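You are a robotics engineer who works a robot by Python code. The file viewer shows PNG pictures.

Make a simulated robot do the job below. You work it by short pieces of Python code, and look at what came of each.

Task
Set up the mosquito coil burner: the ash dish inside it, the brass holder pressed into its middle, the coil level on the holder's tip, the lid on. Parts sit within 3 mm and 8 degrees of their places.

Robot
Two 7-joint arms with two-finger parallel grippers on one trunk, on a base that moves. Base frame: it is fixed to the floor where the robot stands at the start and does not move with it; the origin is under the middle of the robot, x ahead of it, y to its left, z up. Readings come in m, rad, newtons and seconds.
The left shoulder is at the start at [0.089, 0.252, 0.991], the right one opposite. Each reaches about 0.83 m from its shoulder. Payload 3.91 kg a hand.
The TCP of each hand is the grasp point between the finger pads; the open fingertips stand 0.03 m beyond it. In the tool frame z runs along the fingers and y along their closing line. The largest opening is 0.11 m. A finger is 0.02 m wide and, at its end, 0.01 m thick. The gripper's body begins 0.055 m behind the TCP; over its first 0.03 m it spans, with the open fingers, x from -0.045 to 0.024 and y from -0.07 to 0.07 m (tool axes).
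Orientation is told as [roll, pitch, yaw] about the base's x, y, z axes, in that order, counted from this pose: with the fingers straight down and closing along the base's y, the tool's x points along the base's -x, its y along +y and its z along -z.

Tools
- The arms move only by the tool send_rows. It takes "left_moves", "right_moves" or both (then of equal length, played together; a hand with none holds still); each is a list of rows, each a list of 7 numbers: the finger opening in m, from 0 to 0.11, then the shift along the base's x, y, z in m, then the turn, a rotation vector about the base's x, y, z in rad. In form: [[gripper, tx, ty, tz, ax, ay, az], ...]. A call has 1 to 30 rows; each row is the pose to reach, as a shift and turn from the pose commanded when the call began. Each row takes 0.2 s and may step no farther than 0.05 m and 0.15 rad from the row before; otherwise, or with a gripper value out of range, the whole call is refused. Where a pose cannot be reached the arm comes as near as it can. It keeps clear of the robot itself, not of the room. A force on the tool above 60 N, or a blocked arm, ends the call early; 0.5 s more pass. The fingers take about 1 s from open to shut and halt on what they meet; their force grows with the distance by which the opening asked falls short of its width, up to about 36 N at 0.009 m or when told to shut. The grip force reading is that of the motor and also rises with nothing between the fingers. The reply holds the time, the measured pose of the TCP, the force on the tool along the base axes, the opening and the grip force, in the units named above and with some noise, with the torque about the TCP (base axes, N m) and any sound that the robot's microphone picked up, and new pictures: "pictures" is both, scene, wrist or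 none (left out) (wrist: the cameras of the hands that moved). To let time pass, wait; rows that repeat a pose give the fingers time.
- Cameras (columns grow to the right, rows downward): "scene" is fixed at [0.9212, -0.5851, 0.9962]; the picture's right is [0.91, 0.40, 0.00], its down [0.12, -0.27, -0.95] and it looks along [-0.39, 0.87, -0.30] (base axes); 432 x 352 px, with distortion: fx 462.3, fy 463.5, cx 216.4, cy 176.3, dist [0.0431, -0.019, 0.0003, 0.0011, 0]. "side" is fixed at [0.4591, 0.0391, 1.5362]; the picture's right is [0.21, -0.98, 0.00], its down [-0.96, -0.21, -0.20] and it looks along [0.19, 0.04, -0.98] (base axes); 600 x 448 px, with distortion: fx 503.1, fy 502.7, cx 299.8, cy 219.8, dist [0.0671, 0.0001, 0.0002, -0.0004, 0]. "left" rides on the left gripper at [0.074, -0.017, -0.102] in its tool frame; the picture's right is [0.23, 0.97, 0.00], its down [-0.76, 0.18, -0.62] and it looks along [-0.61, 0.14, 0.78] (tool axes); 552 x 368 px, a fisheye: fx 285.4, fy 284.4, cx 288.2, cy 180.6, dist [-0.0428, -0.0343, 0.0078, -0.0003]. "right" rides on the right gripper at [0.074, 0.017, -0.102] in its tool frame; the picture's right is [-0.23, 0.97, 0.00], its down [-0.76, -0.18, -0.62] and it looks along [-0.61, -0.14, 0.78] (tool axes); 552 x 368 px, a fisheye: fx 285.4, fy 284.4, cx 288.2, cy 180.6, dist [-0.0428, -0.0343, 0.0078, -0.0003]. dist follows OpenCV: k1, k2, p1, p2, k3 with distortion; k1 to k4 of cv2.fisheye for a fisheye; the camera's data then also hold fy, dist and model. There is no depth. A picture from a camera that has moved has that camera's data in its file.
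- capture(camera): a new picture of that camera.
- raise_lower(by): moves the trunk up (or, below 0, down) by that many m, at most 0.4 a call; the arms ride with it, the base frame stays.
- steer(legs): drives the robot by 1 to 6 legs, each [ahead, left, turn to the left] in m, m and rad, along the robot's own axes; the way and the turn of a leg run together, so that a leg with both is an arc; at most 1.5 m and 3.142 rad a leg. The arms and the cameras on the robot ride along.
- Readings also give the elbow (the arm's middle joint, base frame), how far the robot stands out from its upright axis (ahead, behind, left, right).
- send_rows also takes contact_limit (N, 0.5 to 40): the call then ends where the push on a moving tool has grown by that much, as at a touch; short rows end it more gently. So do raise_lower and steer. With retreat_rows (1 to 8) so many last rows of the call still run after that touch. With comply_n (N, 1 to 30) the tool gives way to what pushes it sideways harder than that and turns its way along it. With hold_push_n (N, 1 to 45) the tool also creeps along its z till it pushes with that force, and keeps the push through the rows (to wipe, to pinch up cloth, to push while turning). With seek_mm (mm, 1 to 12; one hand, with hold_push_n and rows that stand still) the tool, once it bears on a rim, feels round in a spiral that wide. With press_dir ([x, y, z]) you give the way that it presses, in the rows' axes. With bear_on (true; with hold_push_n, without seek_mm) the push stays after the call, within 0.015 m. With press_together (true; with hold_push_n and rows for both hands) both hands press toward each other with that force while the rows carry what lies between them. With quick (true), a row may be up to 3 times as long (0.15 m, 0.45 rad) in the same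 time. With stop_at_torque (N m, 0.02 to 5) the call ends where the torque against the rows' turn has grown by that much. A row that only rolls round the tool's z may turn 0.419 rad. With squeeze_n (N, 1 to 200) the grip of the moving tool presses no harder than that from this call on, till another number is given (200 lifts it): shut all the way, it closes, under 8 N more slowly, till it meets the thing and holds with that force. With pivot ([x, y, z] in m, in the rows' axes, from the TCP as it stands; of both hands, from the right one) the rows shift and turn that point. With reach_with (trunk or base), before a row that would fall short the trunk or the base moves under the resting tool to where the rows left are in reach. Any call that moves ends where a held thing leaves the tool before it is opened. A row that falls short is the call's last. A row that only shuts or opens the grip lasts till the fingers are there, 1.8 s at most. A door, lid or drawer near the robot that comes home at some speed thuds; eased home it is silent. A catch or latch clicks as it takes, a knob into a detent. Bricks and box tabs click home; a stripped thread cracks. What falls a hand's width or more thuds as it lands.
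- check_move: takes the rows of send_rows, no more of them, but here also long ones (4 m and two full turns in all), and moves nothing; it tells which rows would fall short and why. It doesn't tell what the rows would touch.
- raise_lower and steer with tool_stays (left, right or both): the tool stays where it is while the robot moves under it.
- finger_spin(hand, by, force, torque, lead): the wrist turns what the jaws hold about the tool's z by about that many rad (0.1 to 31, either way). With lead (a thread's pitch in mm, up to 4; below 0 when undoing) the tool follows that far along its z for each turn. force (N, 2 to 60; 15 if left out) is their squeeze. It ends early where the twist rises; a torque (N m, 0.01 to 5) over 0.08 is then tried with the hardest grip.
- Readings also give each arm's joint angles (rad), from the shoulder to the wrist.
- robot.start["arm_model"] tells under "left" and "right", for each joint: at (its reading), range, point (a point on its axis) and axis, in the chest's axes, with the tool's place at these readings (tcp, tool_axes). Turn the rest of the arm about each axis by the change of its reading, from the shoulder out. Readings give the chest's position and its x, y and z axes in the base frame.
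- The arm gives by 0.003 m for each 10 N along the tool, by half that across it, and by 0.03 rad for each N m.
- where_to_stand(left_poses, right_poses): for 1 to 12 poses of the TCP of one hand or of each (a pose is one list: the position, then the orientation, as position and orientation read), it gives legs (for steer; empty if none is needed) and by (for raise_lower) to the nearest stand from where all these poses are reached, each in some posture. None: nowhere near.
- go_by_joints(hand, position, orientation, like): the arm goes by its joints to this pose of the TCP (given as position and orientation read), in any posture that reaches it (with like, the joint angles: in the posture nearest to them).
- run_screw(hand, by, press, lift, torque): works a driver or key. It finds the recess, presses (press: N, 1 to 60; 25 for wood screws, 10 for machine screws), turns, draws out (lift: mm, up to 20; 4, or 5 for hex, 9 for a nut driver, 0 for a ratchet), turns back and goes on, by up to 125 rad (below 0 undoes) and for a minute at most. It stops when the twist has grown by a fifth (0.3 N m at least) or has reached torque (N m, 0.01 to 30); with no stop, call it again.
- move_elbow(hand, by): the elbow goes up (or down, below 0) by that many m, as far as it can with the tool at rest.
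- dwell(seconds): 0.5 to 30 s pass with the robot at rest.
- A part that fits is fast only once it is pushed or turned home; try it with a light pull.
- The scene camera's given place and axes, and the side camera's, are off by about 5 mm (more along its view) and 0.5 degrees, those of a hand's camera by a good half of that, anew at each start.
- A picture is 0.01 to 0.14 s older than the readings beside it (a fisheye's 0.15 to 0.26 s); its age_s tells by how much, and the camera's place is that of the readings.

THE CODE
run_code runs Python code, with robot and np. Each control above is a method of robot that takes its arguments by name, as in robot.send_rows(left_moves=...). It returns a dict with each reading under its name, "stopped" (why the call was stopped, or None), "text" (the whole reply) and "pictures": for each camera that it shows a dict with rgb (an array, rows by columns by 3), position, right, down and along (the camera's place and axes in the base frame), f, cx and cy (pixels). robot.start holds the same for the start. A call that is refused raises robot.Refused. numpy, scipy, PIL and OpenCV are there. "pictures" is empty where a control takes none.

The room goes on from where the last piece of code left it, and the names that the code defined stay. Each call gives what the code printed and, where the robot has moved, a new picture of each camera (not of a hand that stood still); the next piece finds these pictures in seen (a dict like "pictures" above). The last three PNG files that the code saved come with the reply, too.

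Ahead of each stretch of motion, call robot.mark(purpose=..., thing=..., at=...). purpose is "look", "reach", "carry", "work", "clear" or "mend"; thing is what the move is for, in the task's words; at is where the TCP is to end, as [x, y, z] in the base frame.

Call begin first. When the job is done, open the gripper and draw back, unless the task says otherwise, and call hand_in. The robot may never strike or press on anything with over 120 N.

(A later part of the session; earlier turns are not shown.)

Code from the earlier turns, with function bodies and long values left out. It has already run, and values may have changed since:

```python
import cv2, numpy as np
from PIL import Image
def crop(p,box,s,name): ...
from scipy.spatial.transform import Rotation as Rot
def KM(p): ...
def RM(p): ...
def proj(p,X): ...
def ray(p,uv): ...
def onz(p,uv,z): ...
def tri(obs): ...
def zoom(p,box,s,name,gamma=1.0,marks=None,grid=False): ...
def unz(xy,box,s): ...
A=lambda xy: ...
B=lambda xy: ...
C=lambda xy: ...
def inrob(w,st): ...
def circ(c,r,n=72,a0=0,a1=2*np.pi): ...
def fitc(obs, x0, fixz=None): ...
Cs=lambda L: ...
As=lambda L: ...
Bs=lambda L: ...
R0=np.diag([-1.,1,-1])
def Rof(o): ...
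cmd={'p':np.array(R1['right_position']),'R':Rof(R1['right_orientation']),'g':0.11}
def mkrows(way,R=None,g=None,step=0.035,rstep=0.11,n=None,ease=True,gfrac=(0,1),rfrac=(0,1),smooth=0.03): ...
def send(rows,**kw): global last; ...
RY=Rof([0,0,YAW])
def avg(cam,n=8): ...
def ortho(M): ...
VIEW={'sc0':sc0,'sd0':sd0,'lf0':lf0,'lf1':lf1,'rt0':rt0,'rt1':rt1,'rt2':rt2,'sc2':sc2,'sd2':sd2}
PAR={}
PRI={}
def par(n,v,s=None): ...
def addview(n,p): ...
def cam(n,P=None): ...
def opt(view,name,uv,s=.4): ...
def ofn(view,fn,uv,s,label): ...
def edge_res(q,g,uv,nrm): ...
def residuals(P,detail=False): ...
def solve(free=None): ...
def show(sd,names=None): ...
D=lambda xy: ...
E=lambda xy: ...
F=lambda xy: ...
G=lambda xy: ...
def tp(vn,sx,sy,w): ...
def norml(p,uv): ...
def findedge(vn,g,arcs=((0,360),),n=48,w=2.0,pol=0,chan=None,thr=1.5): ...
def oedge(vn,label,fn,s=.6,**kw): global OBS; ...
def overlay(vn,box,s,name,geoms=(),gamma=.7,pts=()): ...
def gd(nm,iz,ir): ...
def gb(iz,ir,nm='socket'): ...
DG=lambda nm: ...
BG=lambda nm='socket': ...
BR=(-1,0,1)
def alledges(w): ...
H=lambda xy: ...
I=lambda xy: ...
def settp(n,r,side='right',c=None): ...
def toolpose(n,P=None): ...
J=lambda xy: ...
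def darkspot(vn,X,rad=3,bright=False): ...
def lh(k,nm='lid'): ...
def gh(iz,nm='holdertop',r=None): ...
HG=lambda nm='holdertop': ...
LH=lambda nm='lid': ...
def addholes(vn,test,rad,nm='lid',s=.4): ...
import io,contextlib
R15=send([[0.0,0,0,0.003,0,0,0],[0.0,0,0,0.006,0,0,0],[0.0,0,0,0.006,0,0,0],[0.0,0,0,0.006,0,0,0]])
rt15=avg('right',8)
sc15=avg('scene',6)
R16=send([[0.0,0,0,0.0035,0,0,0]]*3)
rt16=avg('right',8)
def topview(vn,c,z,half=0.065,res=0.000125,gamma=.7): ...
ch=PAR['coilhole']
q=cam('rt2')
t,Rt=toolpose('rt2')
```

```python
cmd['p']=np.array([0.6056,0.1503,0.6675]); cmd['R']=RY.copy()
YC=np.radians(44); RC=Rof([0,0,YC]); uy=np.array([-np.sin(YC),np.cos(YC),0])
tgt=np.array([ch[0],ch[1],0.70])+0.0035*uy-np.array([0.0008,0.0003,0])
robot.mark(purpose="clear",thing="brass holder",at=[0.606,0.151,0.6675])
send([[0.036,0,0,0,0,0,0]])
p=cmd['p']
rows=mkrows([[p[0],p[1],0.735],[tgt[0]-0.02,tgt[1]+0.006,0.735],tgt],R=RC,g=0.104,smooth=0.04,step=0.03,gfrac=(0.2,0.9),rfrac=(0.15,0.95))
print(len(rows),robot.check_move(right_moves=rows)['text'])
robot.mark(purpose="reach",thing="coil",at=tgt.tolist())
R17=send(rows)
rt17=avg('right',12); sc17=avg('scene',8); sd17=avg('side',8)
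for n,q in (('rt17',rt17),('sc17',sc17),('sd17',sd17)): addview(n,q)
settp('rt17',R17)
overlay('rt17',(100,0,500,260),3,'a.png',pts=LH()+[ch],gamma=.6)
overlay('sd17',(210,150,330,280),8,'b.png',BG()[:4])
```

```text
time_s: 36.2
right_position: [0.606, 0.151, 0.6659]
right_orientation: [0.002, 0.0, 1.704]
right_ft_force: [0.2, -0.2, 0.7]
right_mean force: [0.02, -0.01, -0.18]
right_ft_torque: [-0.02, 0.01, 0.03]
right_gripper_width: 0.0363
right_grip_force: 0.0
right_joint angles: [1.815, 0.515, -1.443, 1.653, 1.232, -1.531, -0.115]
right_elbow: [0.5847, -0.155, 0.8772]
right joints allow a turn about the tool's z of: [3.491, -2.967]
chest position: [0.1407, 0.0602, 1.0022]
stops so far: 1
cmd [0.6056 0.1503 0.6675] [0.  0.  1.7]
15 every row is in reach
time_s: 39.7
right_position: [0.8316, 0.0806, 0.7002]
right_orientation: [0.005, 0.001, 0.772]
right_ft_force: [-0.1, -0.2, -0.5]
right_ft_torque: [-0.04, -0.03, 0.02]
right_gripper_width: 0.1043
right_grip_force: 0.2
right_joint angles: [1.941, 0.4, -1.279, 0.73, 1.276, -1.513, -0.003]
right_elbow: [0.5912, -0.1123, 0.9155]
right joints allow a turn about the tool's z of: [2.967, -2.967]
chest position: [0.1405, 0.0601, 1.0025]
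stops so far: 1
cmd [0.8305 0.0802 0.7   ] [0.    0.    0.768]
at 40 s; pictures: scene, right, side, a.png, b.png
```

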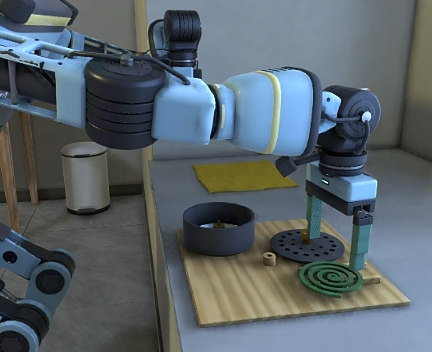

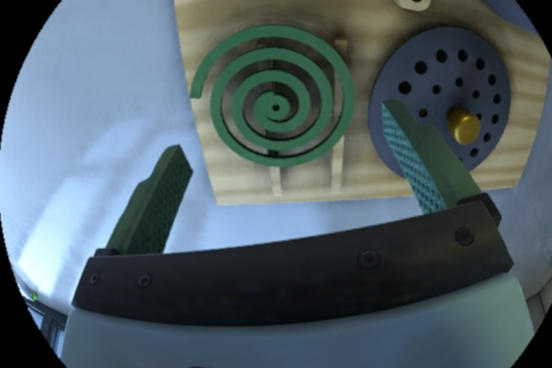

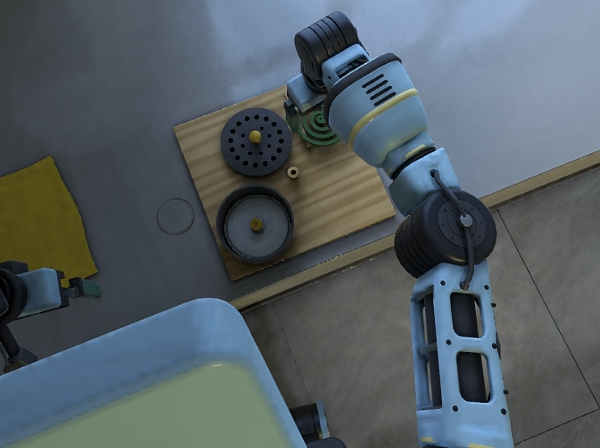

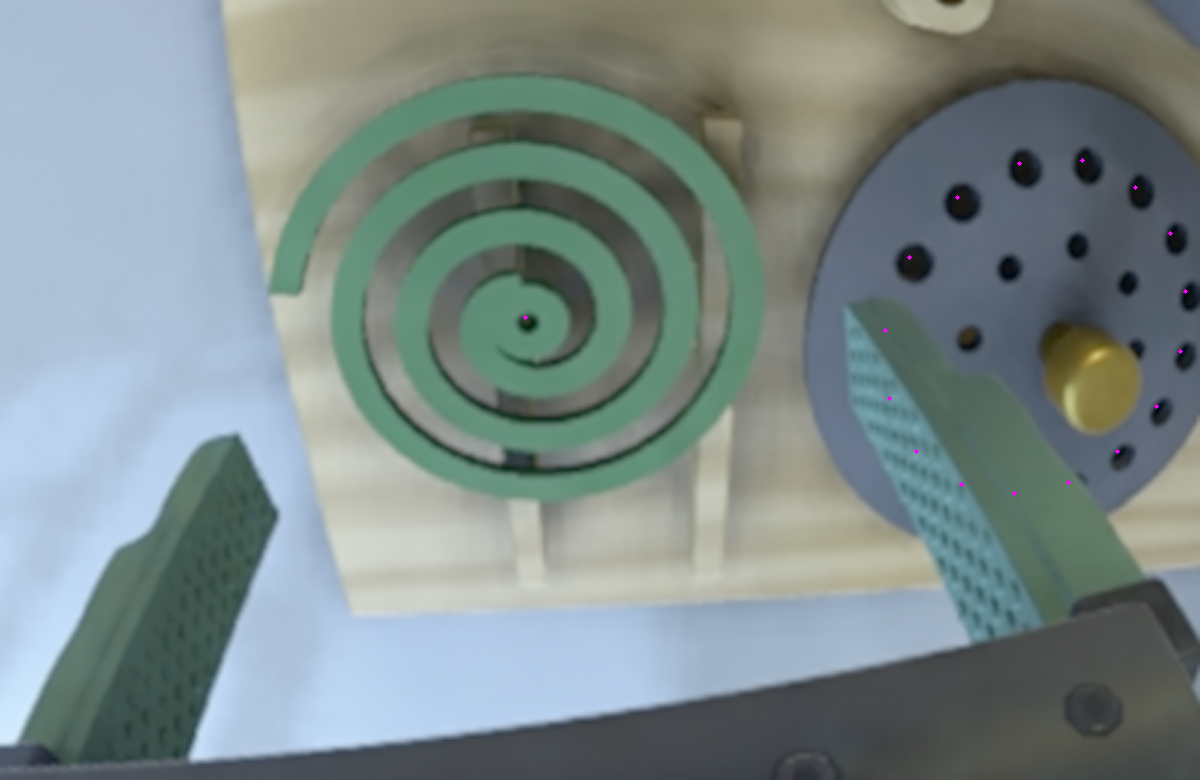

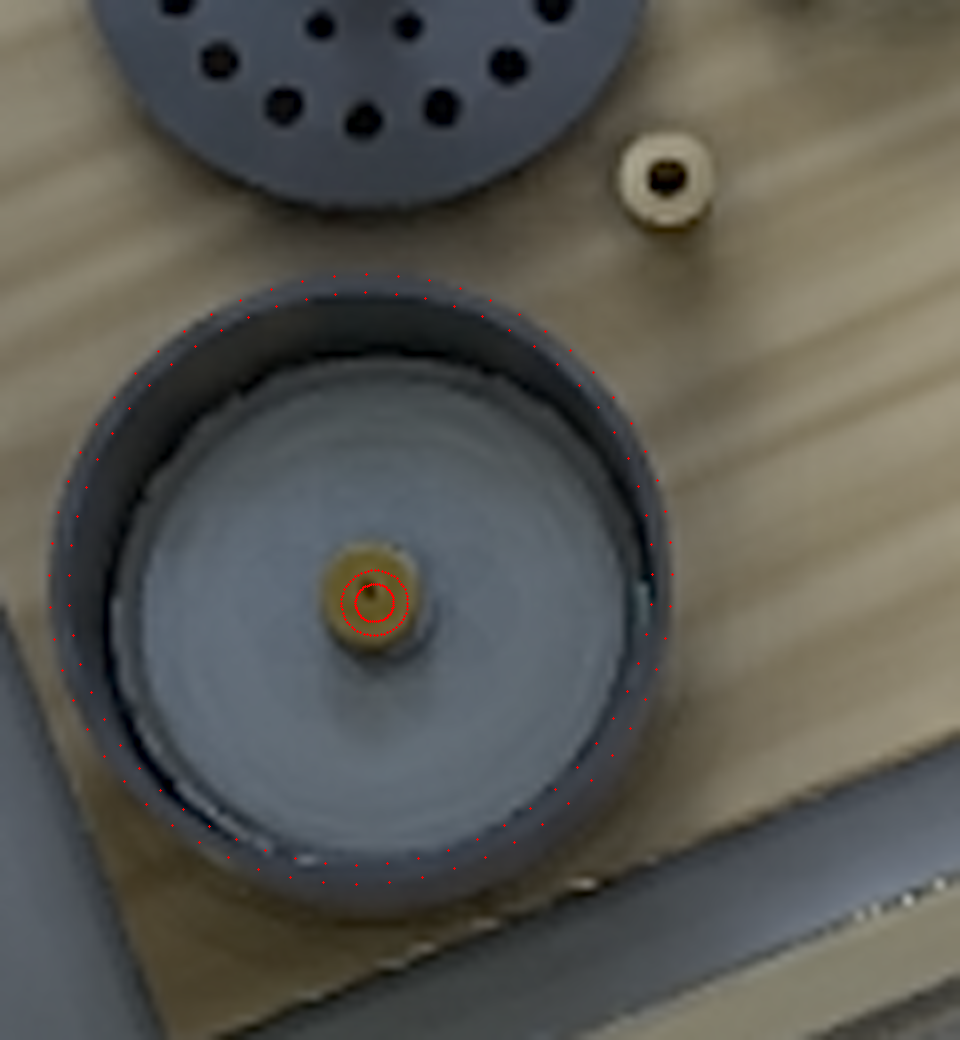

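```python
addholes('rt17',lambda u:(u[1]<95 or (u[0]>482 and u[1]<145)),7.5)
opt('rt17','coilhole',darkspot('rt17',PAR['coilhole'],5),.3)
opt('rt17','cornerFR',unz((355,614),(100,0),3),1)
K3=lambda xy: unz(xy,(100,0),3)
sd=solve()
par('lidg',[0.0,0.068,0.024,0.0112,-0.004],.004)  # edge dz, edge r, knob top dz, knob r, plate bottom dz
def gl(iz,ir,nm='lid'): return lambda P:[P[nm][0],P[nm][1],P[nm][2]+P['lidg'][iz],P['lidg'][ir]]
for w in (3,1.5):
    oedge('rt17','lidedge',gl(0,1),arcs=((-90,-20),(75,100)),chan=BR,pol=-1,w=w)
    oedge('rt6','lidedge',gl(0,1),arcs=((-60,110),),pol=1,w=w)
    oedge('rt11','lidedge',gl(0,1),arcs=((-60,110),),pol=1,w=w)
    oedge('sd0','lidedge',gl(0,1),arcs=((-60,100),),pol=1,w=w)
    oedge('sc0','lidedge',gl(0,1),arcs=((20,100),(130,190)),pol=1,w=w)
    sd=solve()
show(sd,['m_right','v_rt17','coilhole','lid','lidg','rail1','rail2','socket','fing'])
t,Rt=toolpose('rt17'); print(t,'hole in tool',Rt.T@(PAR['coilhole']-t))
ch=PAR['coilhole']
a=topview('rt17',ch,ch[2],half=.075)
for sg in (1,-1):
    c0=ch+0.0035*uy; ux=np.array([np.cos(YC),np.sin(YC),0])
    poly=np.array([c0+sg*uy*d+ux*l for d,l in ((.049,-.01),(.059,-.01),(.059,.01),(.049,.01))])
    cv2.polylines(a,[np.c_[(poly[:,0]-ch[0])/.000125+600,600-(poly[:,1]-ch[1])/.000125].astype(np.int32)],True,(255,255,0),1)
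Image.fromarray(a).save('a.png')
LG=lambda nm='lid':[gl(0,1,nm)(PAR),gl(2,3,nm)(PAR)]
z=ch[2]
overlay('sc17',(260,215,390,310),9,'b.png',LG(),pts=[[ch[0]+r*np.cos(np.radians(a_)),ch[1]+r*np.sin(np.radians(a_)),z+dz] for a_ in range(200,291,15) for r in [0.0443+0.0000392*a_] for dz in (0,-0.005)])
overlay('rt7',(20,70,160,260),6,'c.png',LG())
```

```text
m_right [ 4.2 -1.3  8.1  6.5 -4.3 -2.1] +- [0.2 0.3 0.5 1.3 1.1 1.3]
v_rt17 [-0.2 -0.5 -0.9 -1.4 -0.4  0.2] +- [0.3 0.3 0.4 1.3 1.2 1. ]
coilhole [834.   78.3 630. ] +- [0.4 0.4 0.7]
lid [767.3 189.7 624.7  48.    9.8] +- [0.3 0.4 0.5 0.1 0.1]
lidg [-2.4 68.  24.  11.2 -4. ] +- [0.2 0.2 4.  4.  4. ]
rail1 [874.9 154.8 624.2] +- [1.1 1.7 1.7]
rail2 [901.  116.8 624.1] +- [1.1 1.7 1.7]
socket [606.5 150.4 636.2] +- [0.2 0.3 0.5]
fing [ 9.5 29.9  1.2] +- [0.2 0.4 0.1]
[0.83143903 0.08010502 0.69932251] hole in tool [-0.00068437 -0.00335005  0.06930154]
at 40 s; pictures: a.png, b.png, c.png
```

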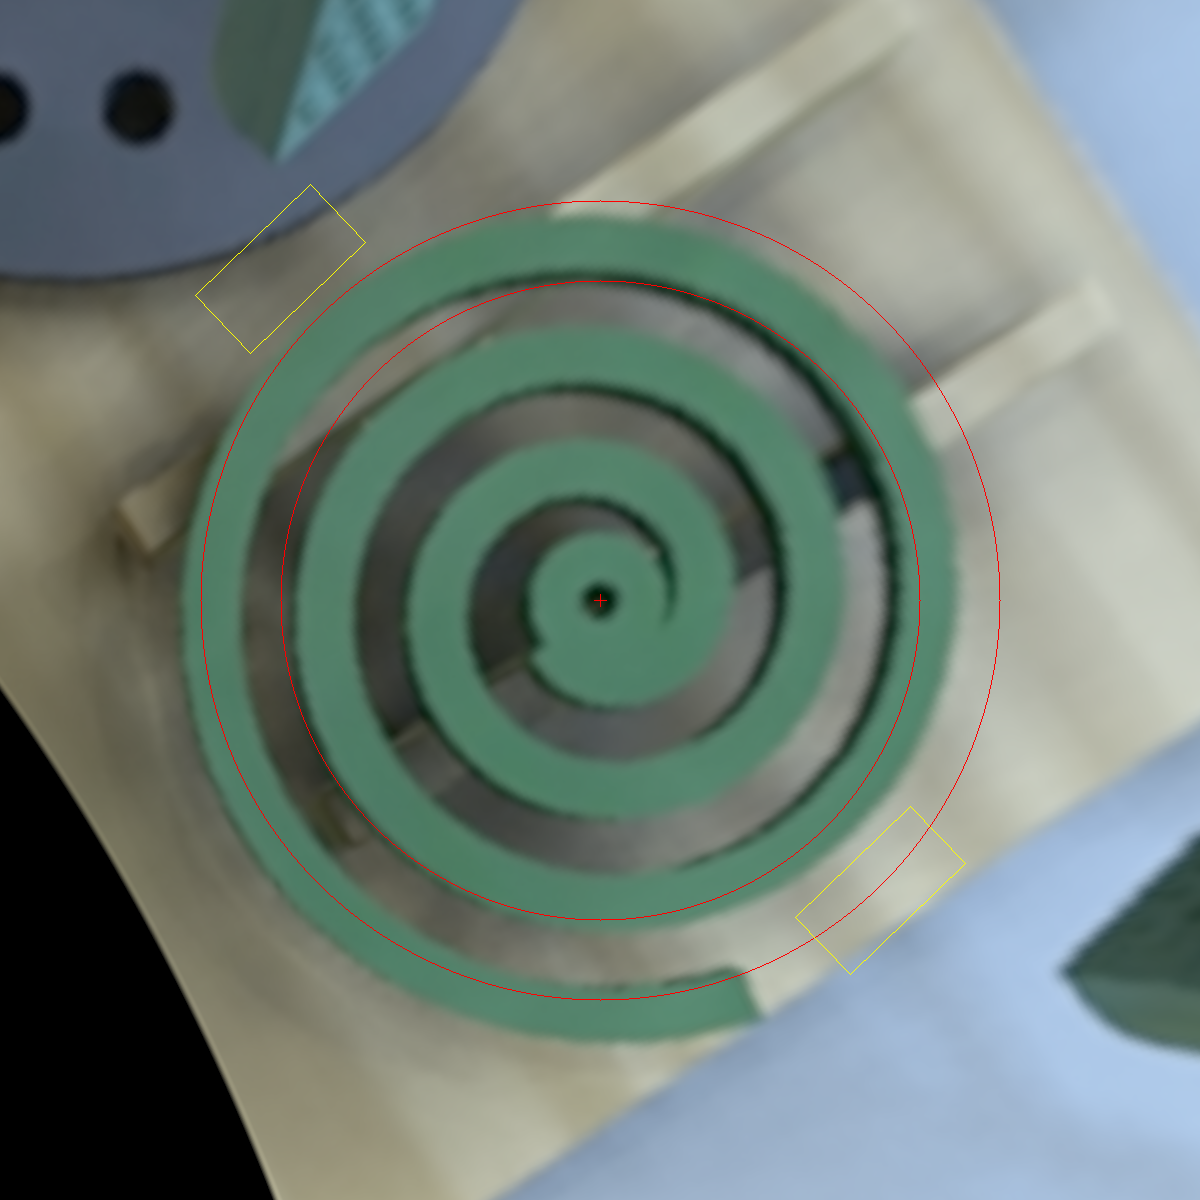

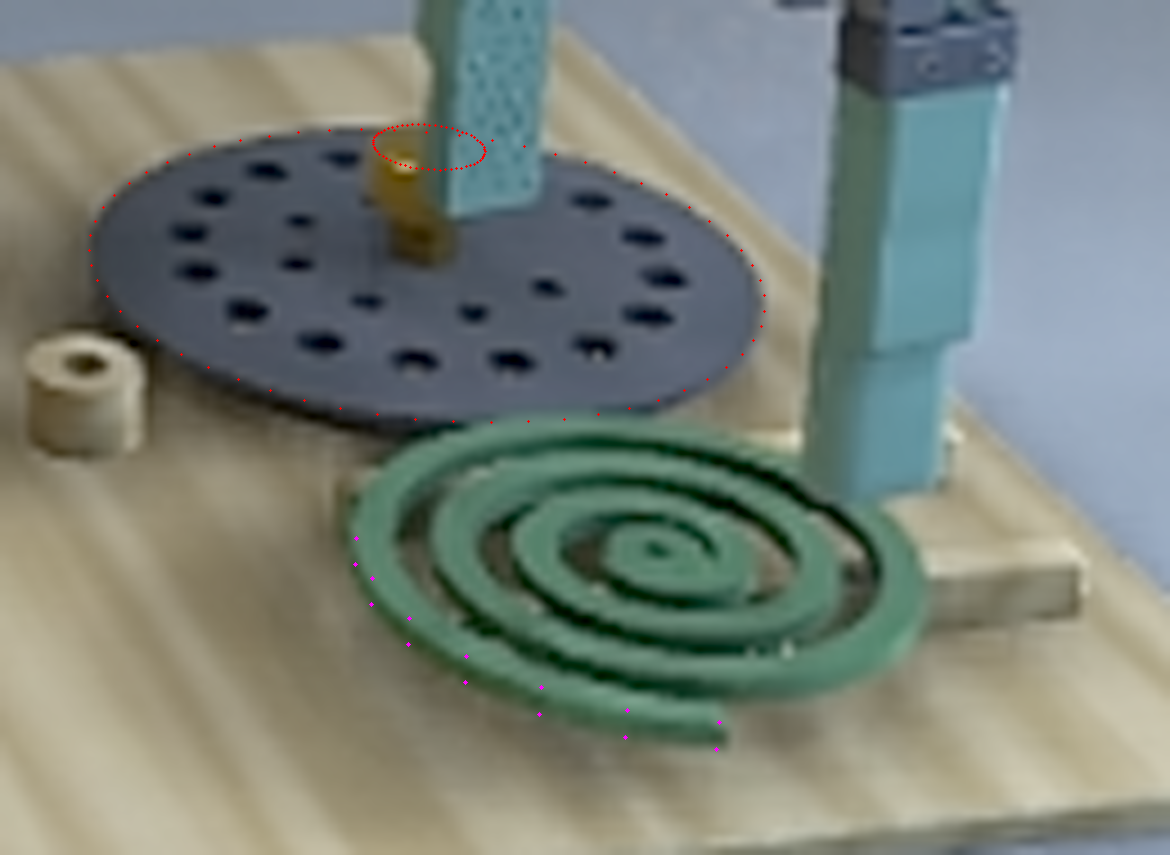

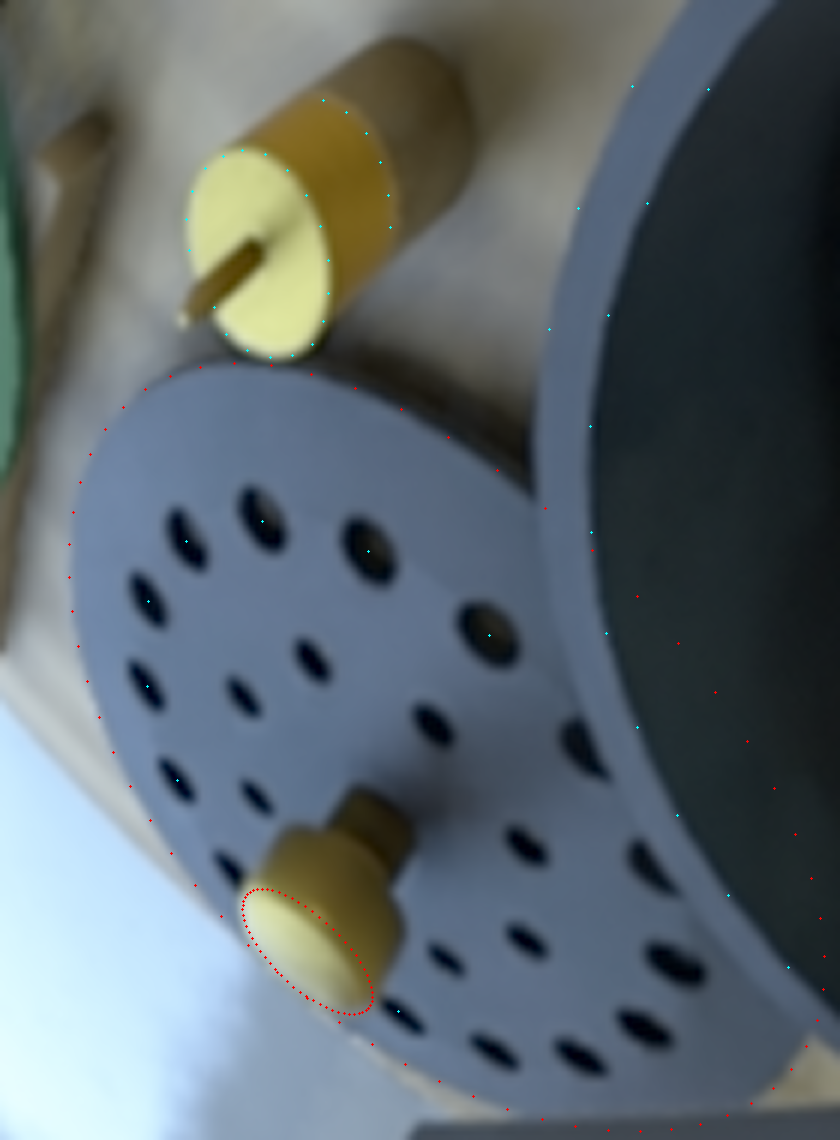

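```python
want=np.array([ch[0],ch[1],0.6540])+0.0035*uy
tgt=cmd['p']+(want-t); tgt[2]=0.6541; print(want,tgt)
robot.mark(purpose="reach",thing="coil",at=want.tolist())
R18=send(mkrows([tgt],g=0.099,n=7))
rt18=avg('right',12); sc18=avg('scene',10)
for n,q in (('rt18',rt18),('sc18',sc18)): addview(n,q)
settp('rt18',R18)
overlay('rt18',(120,20,460,250),4,'a.png',pts=LH()+[ch],gamma=.6)
overlay('sc18',(270,225,390,310),10,'b.png',pts=[ch])
```

```text
[0.83157421 0.0808051  0.654     ] [0.83059601 0.08087544 0.6541    ]
time_s: 41.4
right_position: [0.8299, 0.0811, 0.6544]
right_orientation: [0.005, 0.003, 0.772]
right_ft_force: [-0.1, 0.7, 0.0]
right_ft_torque: [-0.01, 0.0, -0.01]
right_gripper_width: 0.0992
right_grip_force: 0.0
right_joint angles: [1.883, 0.342, -1.276, 0.613, 1.251, -1.429, -0.059]
right_elbow: [0.5849, -0.0975, 0.8976]
right joints allow a turn about the tool's z of: [2.967, -2.967]
chest position: [0.1406, 0.0601, 1.0025]
stops so far: 1
cmd [0.8306 0.0809 0.6541] [0.    0.    0.768]
at 41 s; pictures: scene, right, side, a.png, b.png
```

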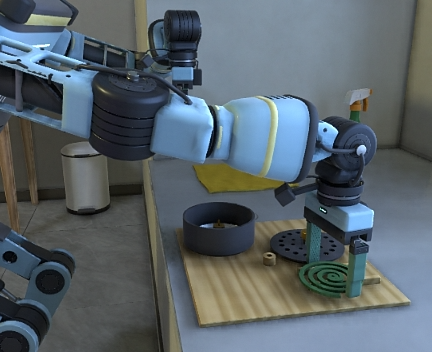

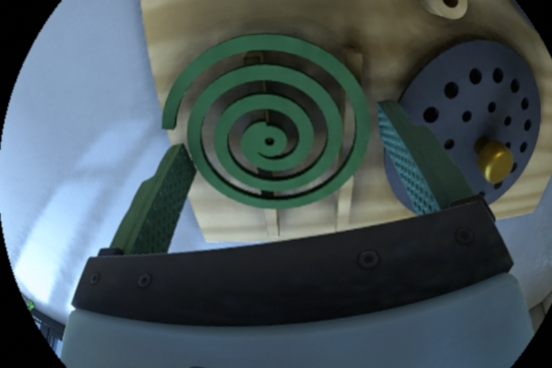

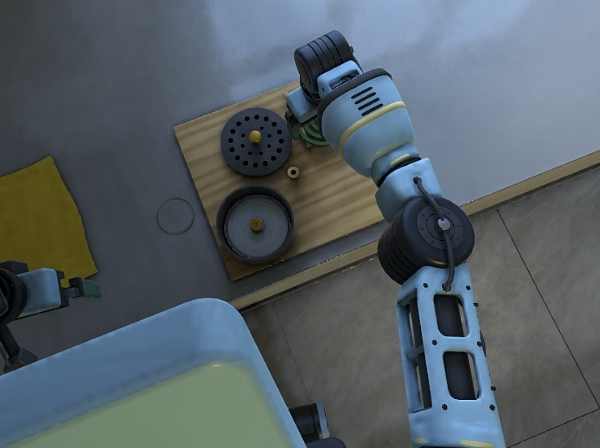

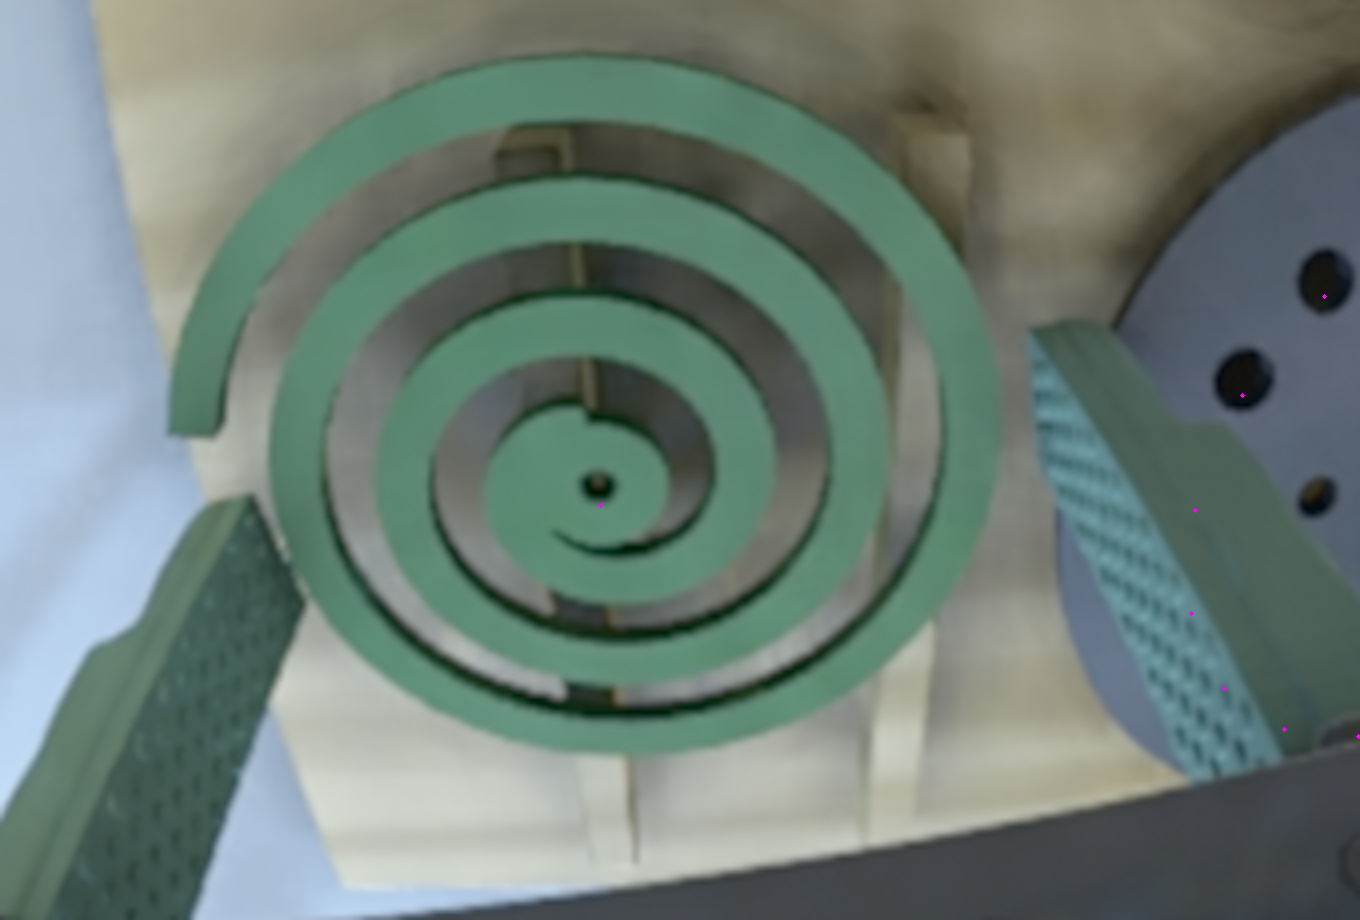

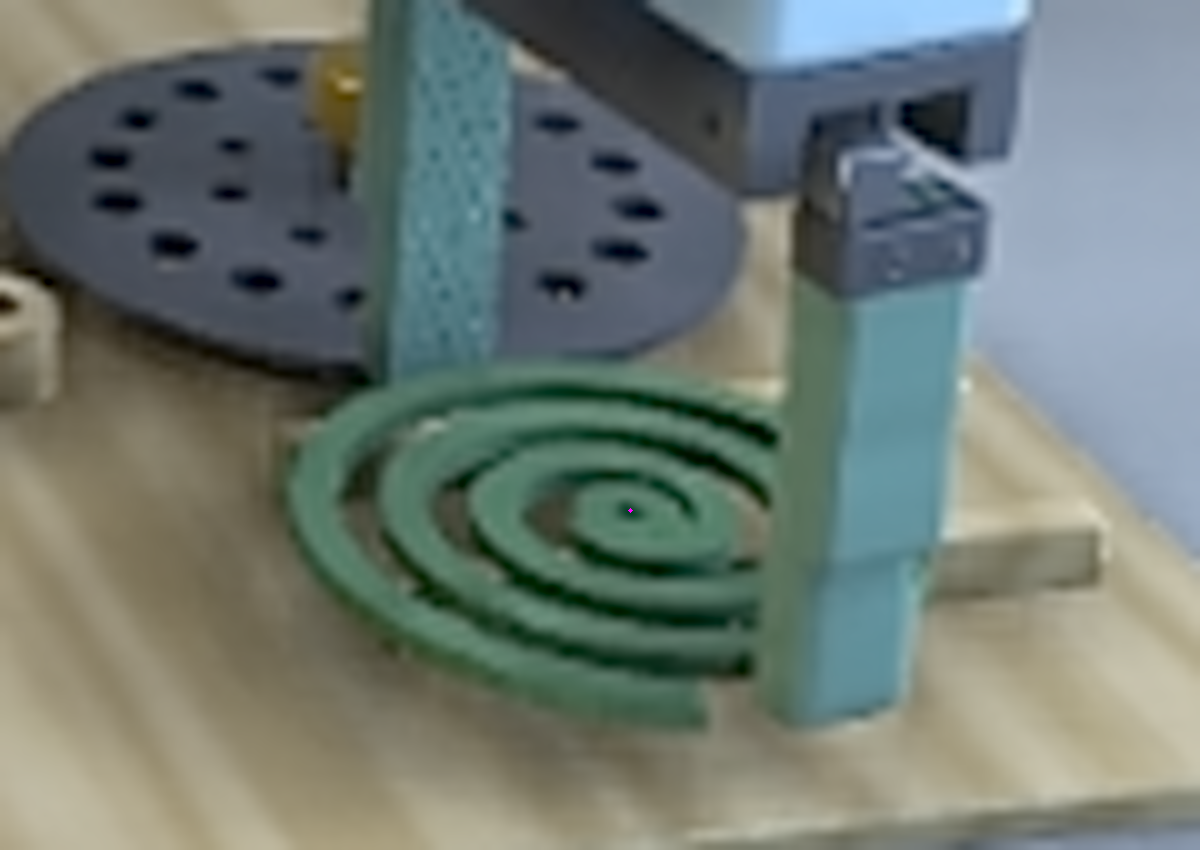

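```python
L4=lambda xy: unz(xy,(120,20),4)
def darkat(vn,uv,rad):
    X=onz(cam(vn),uv,0.63)[0]; return darkspot(vn,X,rad)
PRI['v_rt18']=(np.zeros(6),np.array([.002]*3+[.003]*3))
opt('rt18','coilhole',darkat('rt18',L4((598,486)),6.5),.3)
opt('rt18','cornerFR',L4((345,887)),1)
for k in range(16):
    uv=proj(cam('rt18'),lh(k)(PAR))[0]-[0,3.5]
    if uv[1]<122 or (uv[0]>505 and uv[1]<150): ofn('rt18',lh(k),darkat('rt18',uv,10 if uv[0]<480 else 8),.4,'lh%d'%k)
sd=solve(); show(sd,['m_right','v_rt17','v_rt18','coilhole','lid','socket'])
t,Rt=toolpose('rt18'); print(t,'hole in tool',Rt.T@(PAR['coilhole']-t), Rot.from_matrix(Rt@R0).as_euler('xyz'))
f=io.StringIO()
with contextlib.redirect_stdout(f): residuals(PAR,True)
print('\n'.join(l for l in f.getvalue().split('\n') if l.startswith(('rt17','rt18'))))
FT=lambda vn,w:[toolpose(vn)[0]+toolpose(vn)[1]@np.array([sx*.0095,sy*(w/2+d),0.03]) for sx in (1,-1) for sy in (1,-1) for d in (0.0012,0.0103)]
overlay('sc18',(270,225,390,310),10,'b.png',pts=[PAR['coilhole']]+FT('rt18',.099))
overlay('rt18',(120,20,550,250),3,'a.png',pts=LH()+[PAR['coilhole']]+FT('rt18',.099),gamma=.6)
```

```text
m_right [ 4.2 -1.3  8.1  6.5 -4.1 -2.1] +- [0.2 0.3 0.5 1.3 1.1 1.3]
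v_rt17 [-0.2 -0.5 -0.9 -1.3 -0.4  0.1] +- [0.3 0.3 0.4 1.3 1.2 1. ]
v_rt18 [ 1.7  1.3  0.6 -1.8 -0.9  1.9] +- [0.4 0.4 0.4 2.5 2.6 1.7]
coilhole [833.9  78.2 630. ] +- [0.4 0.4 0.7]
lid [767.3 189.7 624.8  48.    9.8] +- [0.3 0.4 0.5 0.1 0.1]
socket [606.5 150.3 636.1] +- [0.2 0.3 0.5]
[0.83160495 0.0824064  0.65497449] hole in tool [ 0.00114357 -0.00468304  0.02493096] [0.00306711 0.0036539  0.77391168]
rt17 lh4 [-0.13 -0.04]
rt17 lh5 [-0.23 -0.04]
rt17 lh6 [-0.14 -0.1 ]
rt17 lh7 [-0.17 -0.2 ]
rt17 lh8 [-0.04 -0.03]
rt17 lh9 [ 0.02 -0.18]
rt17 lh10 [ 0.07 -0.09]
rt17 lh11 [ 0.13 -0.04]
rt17 lh12 [-0.08 -0.08]
rt17 coilhole [ 0.11 -0.1 ]
rt17 cornerFR [-0.33 -0.16]
rt17 lidedge ('n', 14, 'mean', np.float64(0.01), 'rms', np.float64(0.32))
rt18 coilhole [-0.    0.09]
rt18 cornerFR [ 0.04 -0.39]
rt18 lh5 [-0.21  0.1 ]
rt18 lh6 [-0.09 -0.04]
rt18 lh7 [-0.02 -0.26]
rt18 lh8 [ 0.08 -0.15]
rt18 lh9 [-0.05 -0.08]
rt18 lh10 [ 0.12 -0.01]
rt18 lh11 [0.09 0.11]
rt18 lh12 [0.03 0.14]
at 41 s; pictures: b.png, a.png
```

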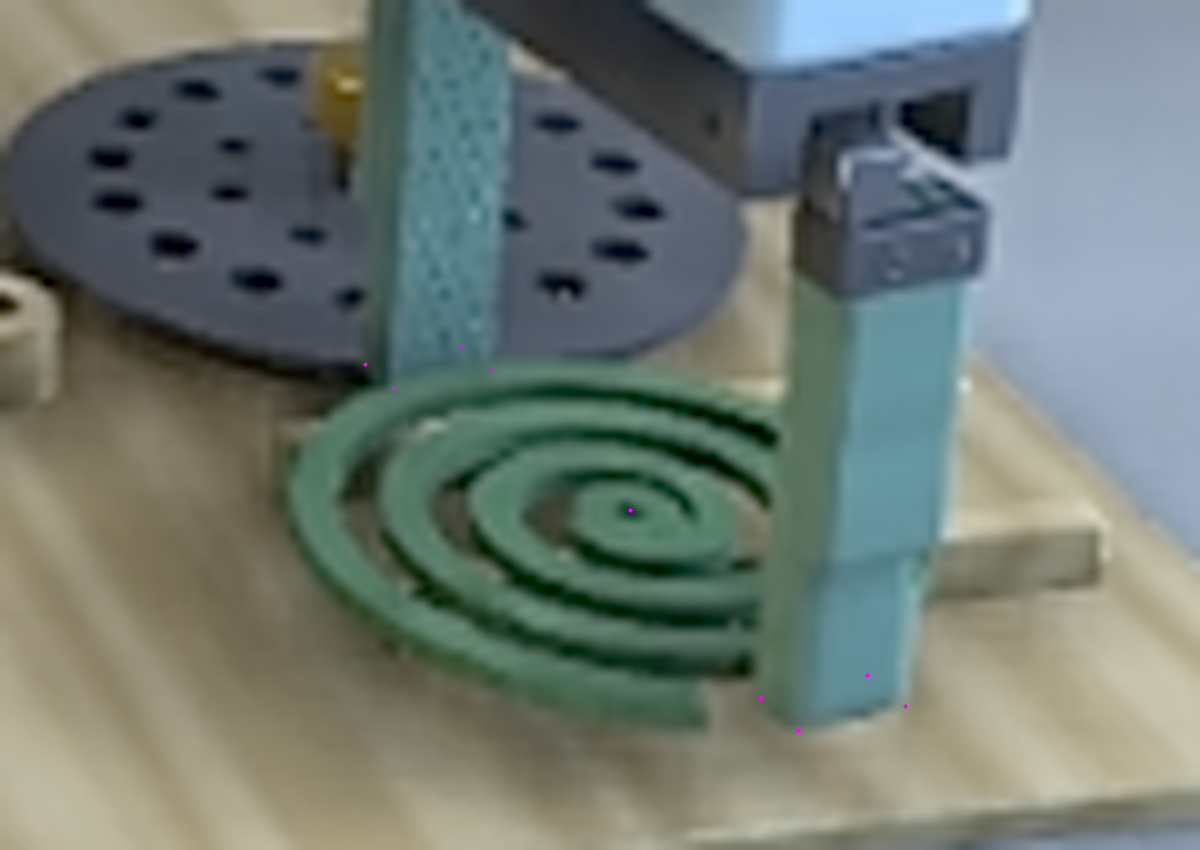

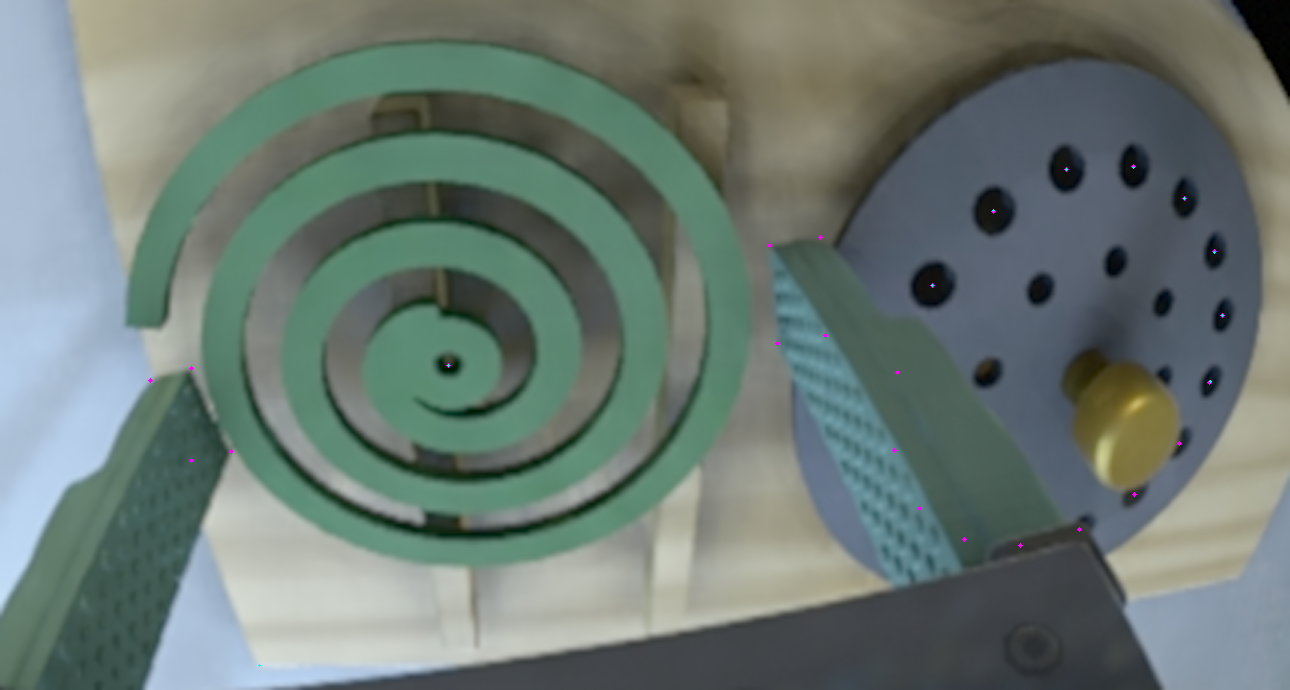

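```python
d=-0.0011*uy+np.array([0,0,-0.0012])
robot.mark(purpose="reach",thing="coil",at=(t+d).tolist())
R19=send([[0.099,*d.tolist(),0,0,0],[0.0,*d.tolist(),0,0,0]],squeeze_n=5)
rt19=avg('right',12); sc19=avg('scene',8)
for n,q in (('rt19',rt19),('sc19',sc19)): addview(n,q)
settp('rt19',R19)
overlay('rt19',(120,20,460,250),4,'a.png',pts=LH()+[ch],gamma=.6)
overlay('sc19',(270,225,390,310),10,'b.png',pts=[ch])
```

```text
time_s: 42.6
right_position: [0.8316, 0.081, 0.6528]
right_orientation: [0.003, 0.002, 0.774]
right_ft_force: [0.6, 0.5, 0.3]
right_ft_torque: [0.02, -0.01, 0.03]
right_gripper_width: 0.093
right_grip_force: 6.5
right_joint angles: [1.883, 0.333, -1.274, 0.592, 1.251, -1.426, -0.073]
right_elbow: [0.5849, -0.0952, 0.8973]
right joints allow a turn about the tool's z of: [3.142, -2.967]
chest position: [0.1406, 0.0602, 1.0025]
stops so far: 1
cmd [0.8314 0.0801 0.6529] [0.    0.    0.768]
at 43 s; pictures: scene, right, side, a.png, b.png
```

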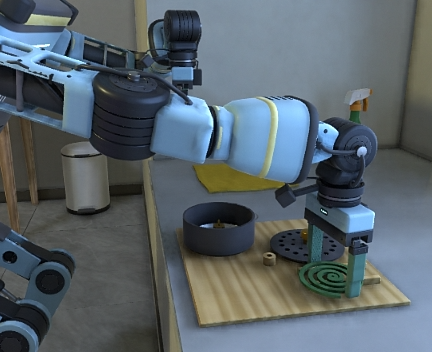

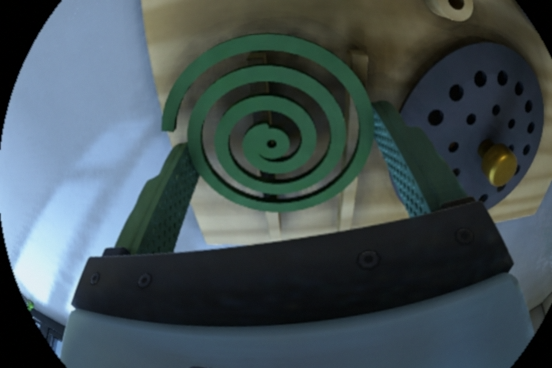

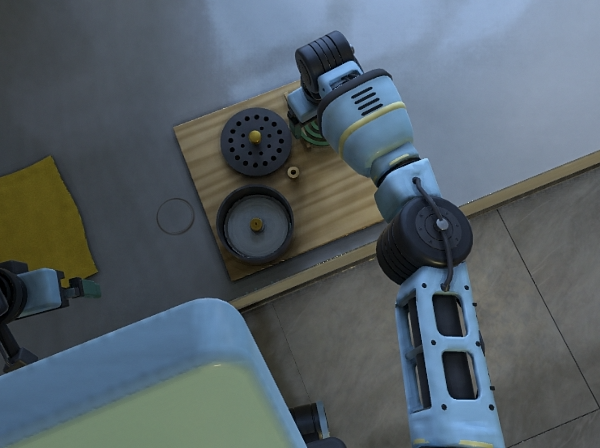

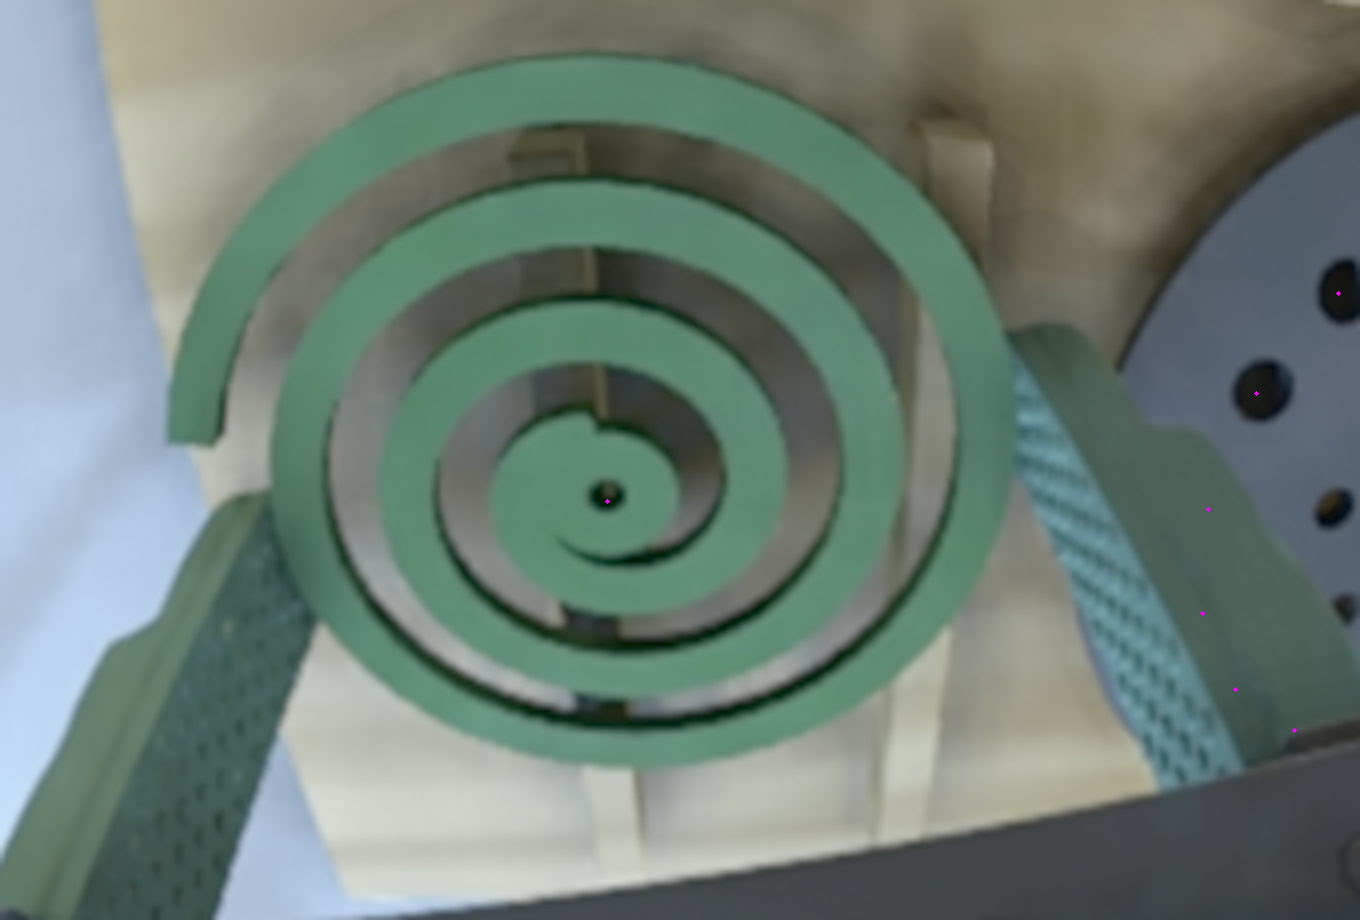

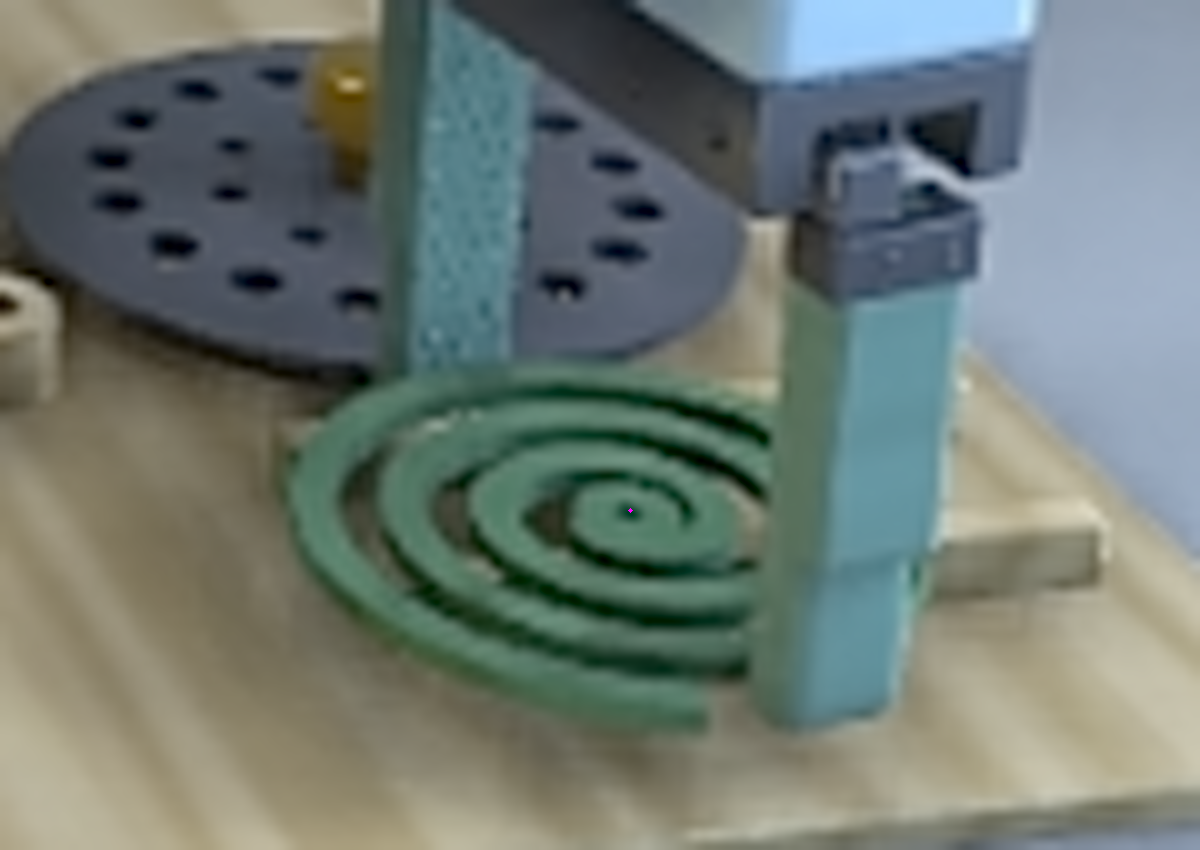

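```python
tgt=[0.6041,0.1531,0.7055]
robot.mark(purpose="carry",thing="coil",at=[0.6048,0.1537,0.7055])
p=cmd['p']
rows=mkrows([[p[0],p[1],0.725],[tgt[0],tgt[1],0.725],tgt],smooth=0.035,step=0.024)
print(len(rows),robot.check_move(right_moves=rows)['text'])
R20=send(rows)
rt20=avg('right',14); sc20=avg('scene',10); sd20=avg('side',6)
for n,q in (('rt20',rt20),('sc20',sc20),('sd20',sd20)): addview(n,q)
settp('rt20',R20)
par('pin',[PAR['socket'][0],PAR['socket'][1],0.6475])
overlay('rt20',(120,0,460,240),4,'a.png',BG()[:2]+HG('pin'),gamma=.6)
overlay('sc20',(170,165,270,260),10,'b.png',BG()[:2]+HG('pin'))
```

```text
18 every row is in reach
time_s: 46.6
right_position: [0.6043, 0.1539, 0.706]
right_orientation: [0.003, 0.002, 0.772]
right_ft_force: [-0.7, -1.4, -0.6]
right_ft_torque: [0.01, 0.0, 0.01]
right_gripper_width: 0.093
right_grip_force: 6.1
right_joint angles: [1.824, 0.511, -1.344, 1.698, 1.251, -1.642, 0.829]
right_elbow: [0.5863, -0.1523, 0.8807]
right joints allow a turn about the tool's z of: [2.269, -3.84]
chest position: [0.1425, 0.0586, 1.0021]
stops so far: 1
cmd [0.6041 0.1531 0.7055] [0.    0.    0.768]
at 47 s; pictures: scene, right, side, a.png, b.png
```

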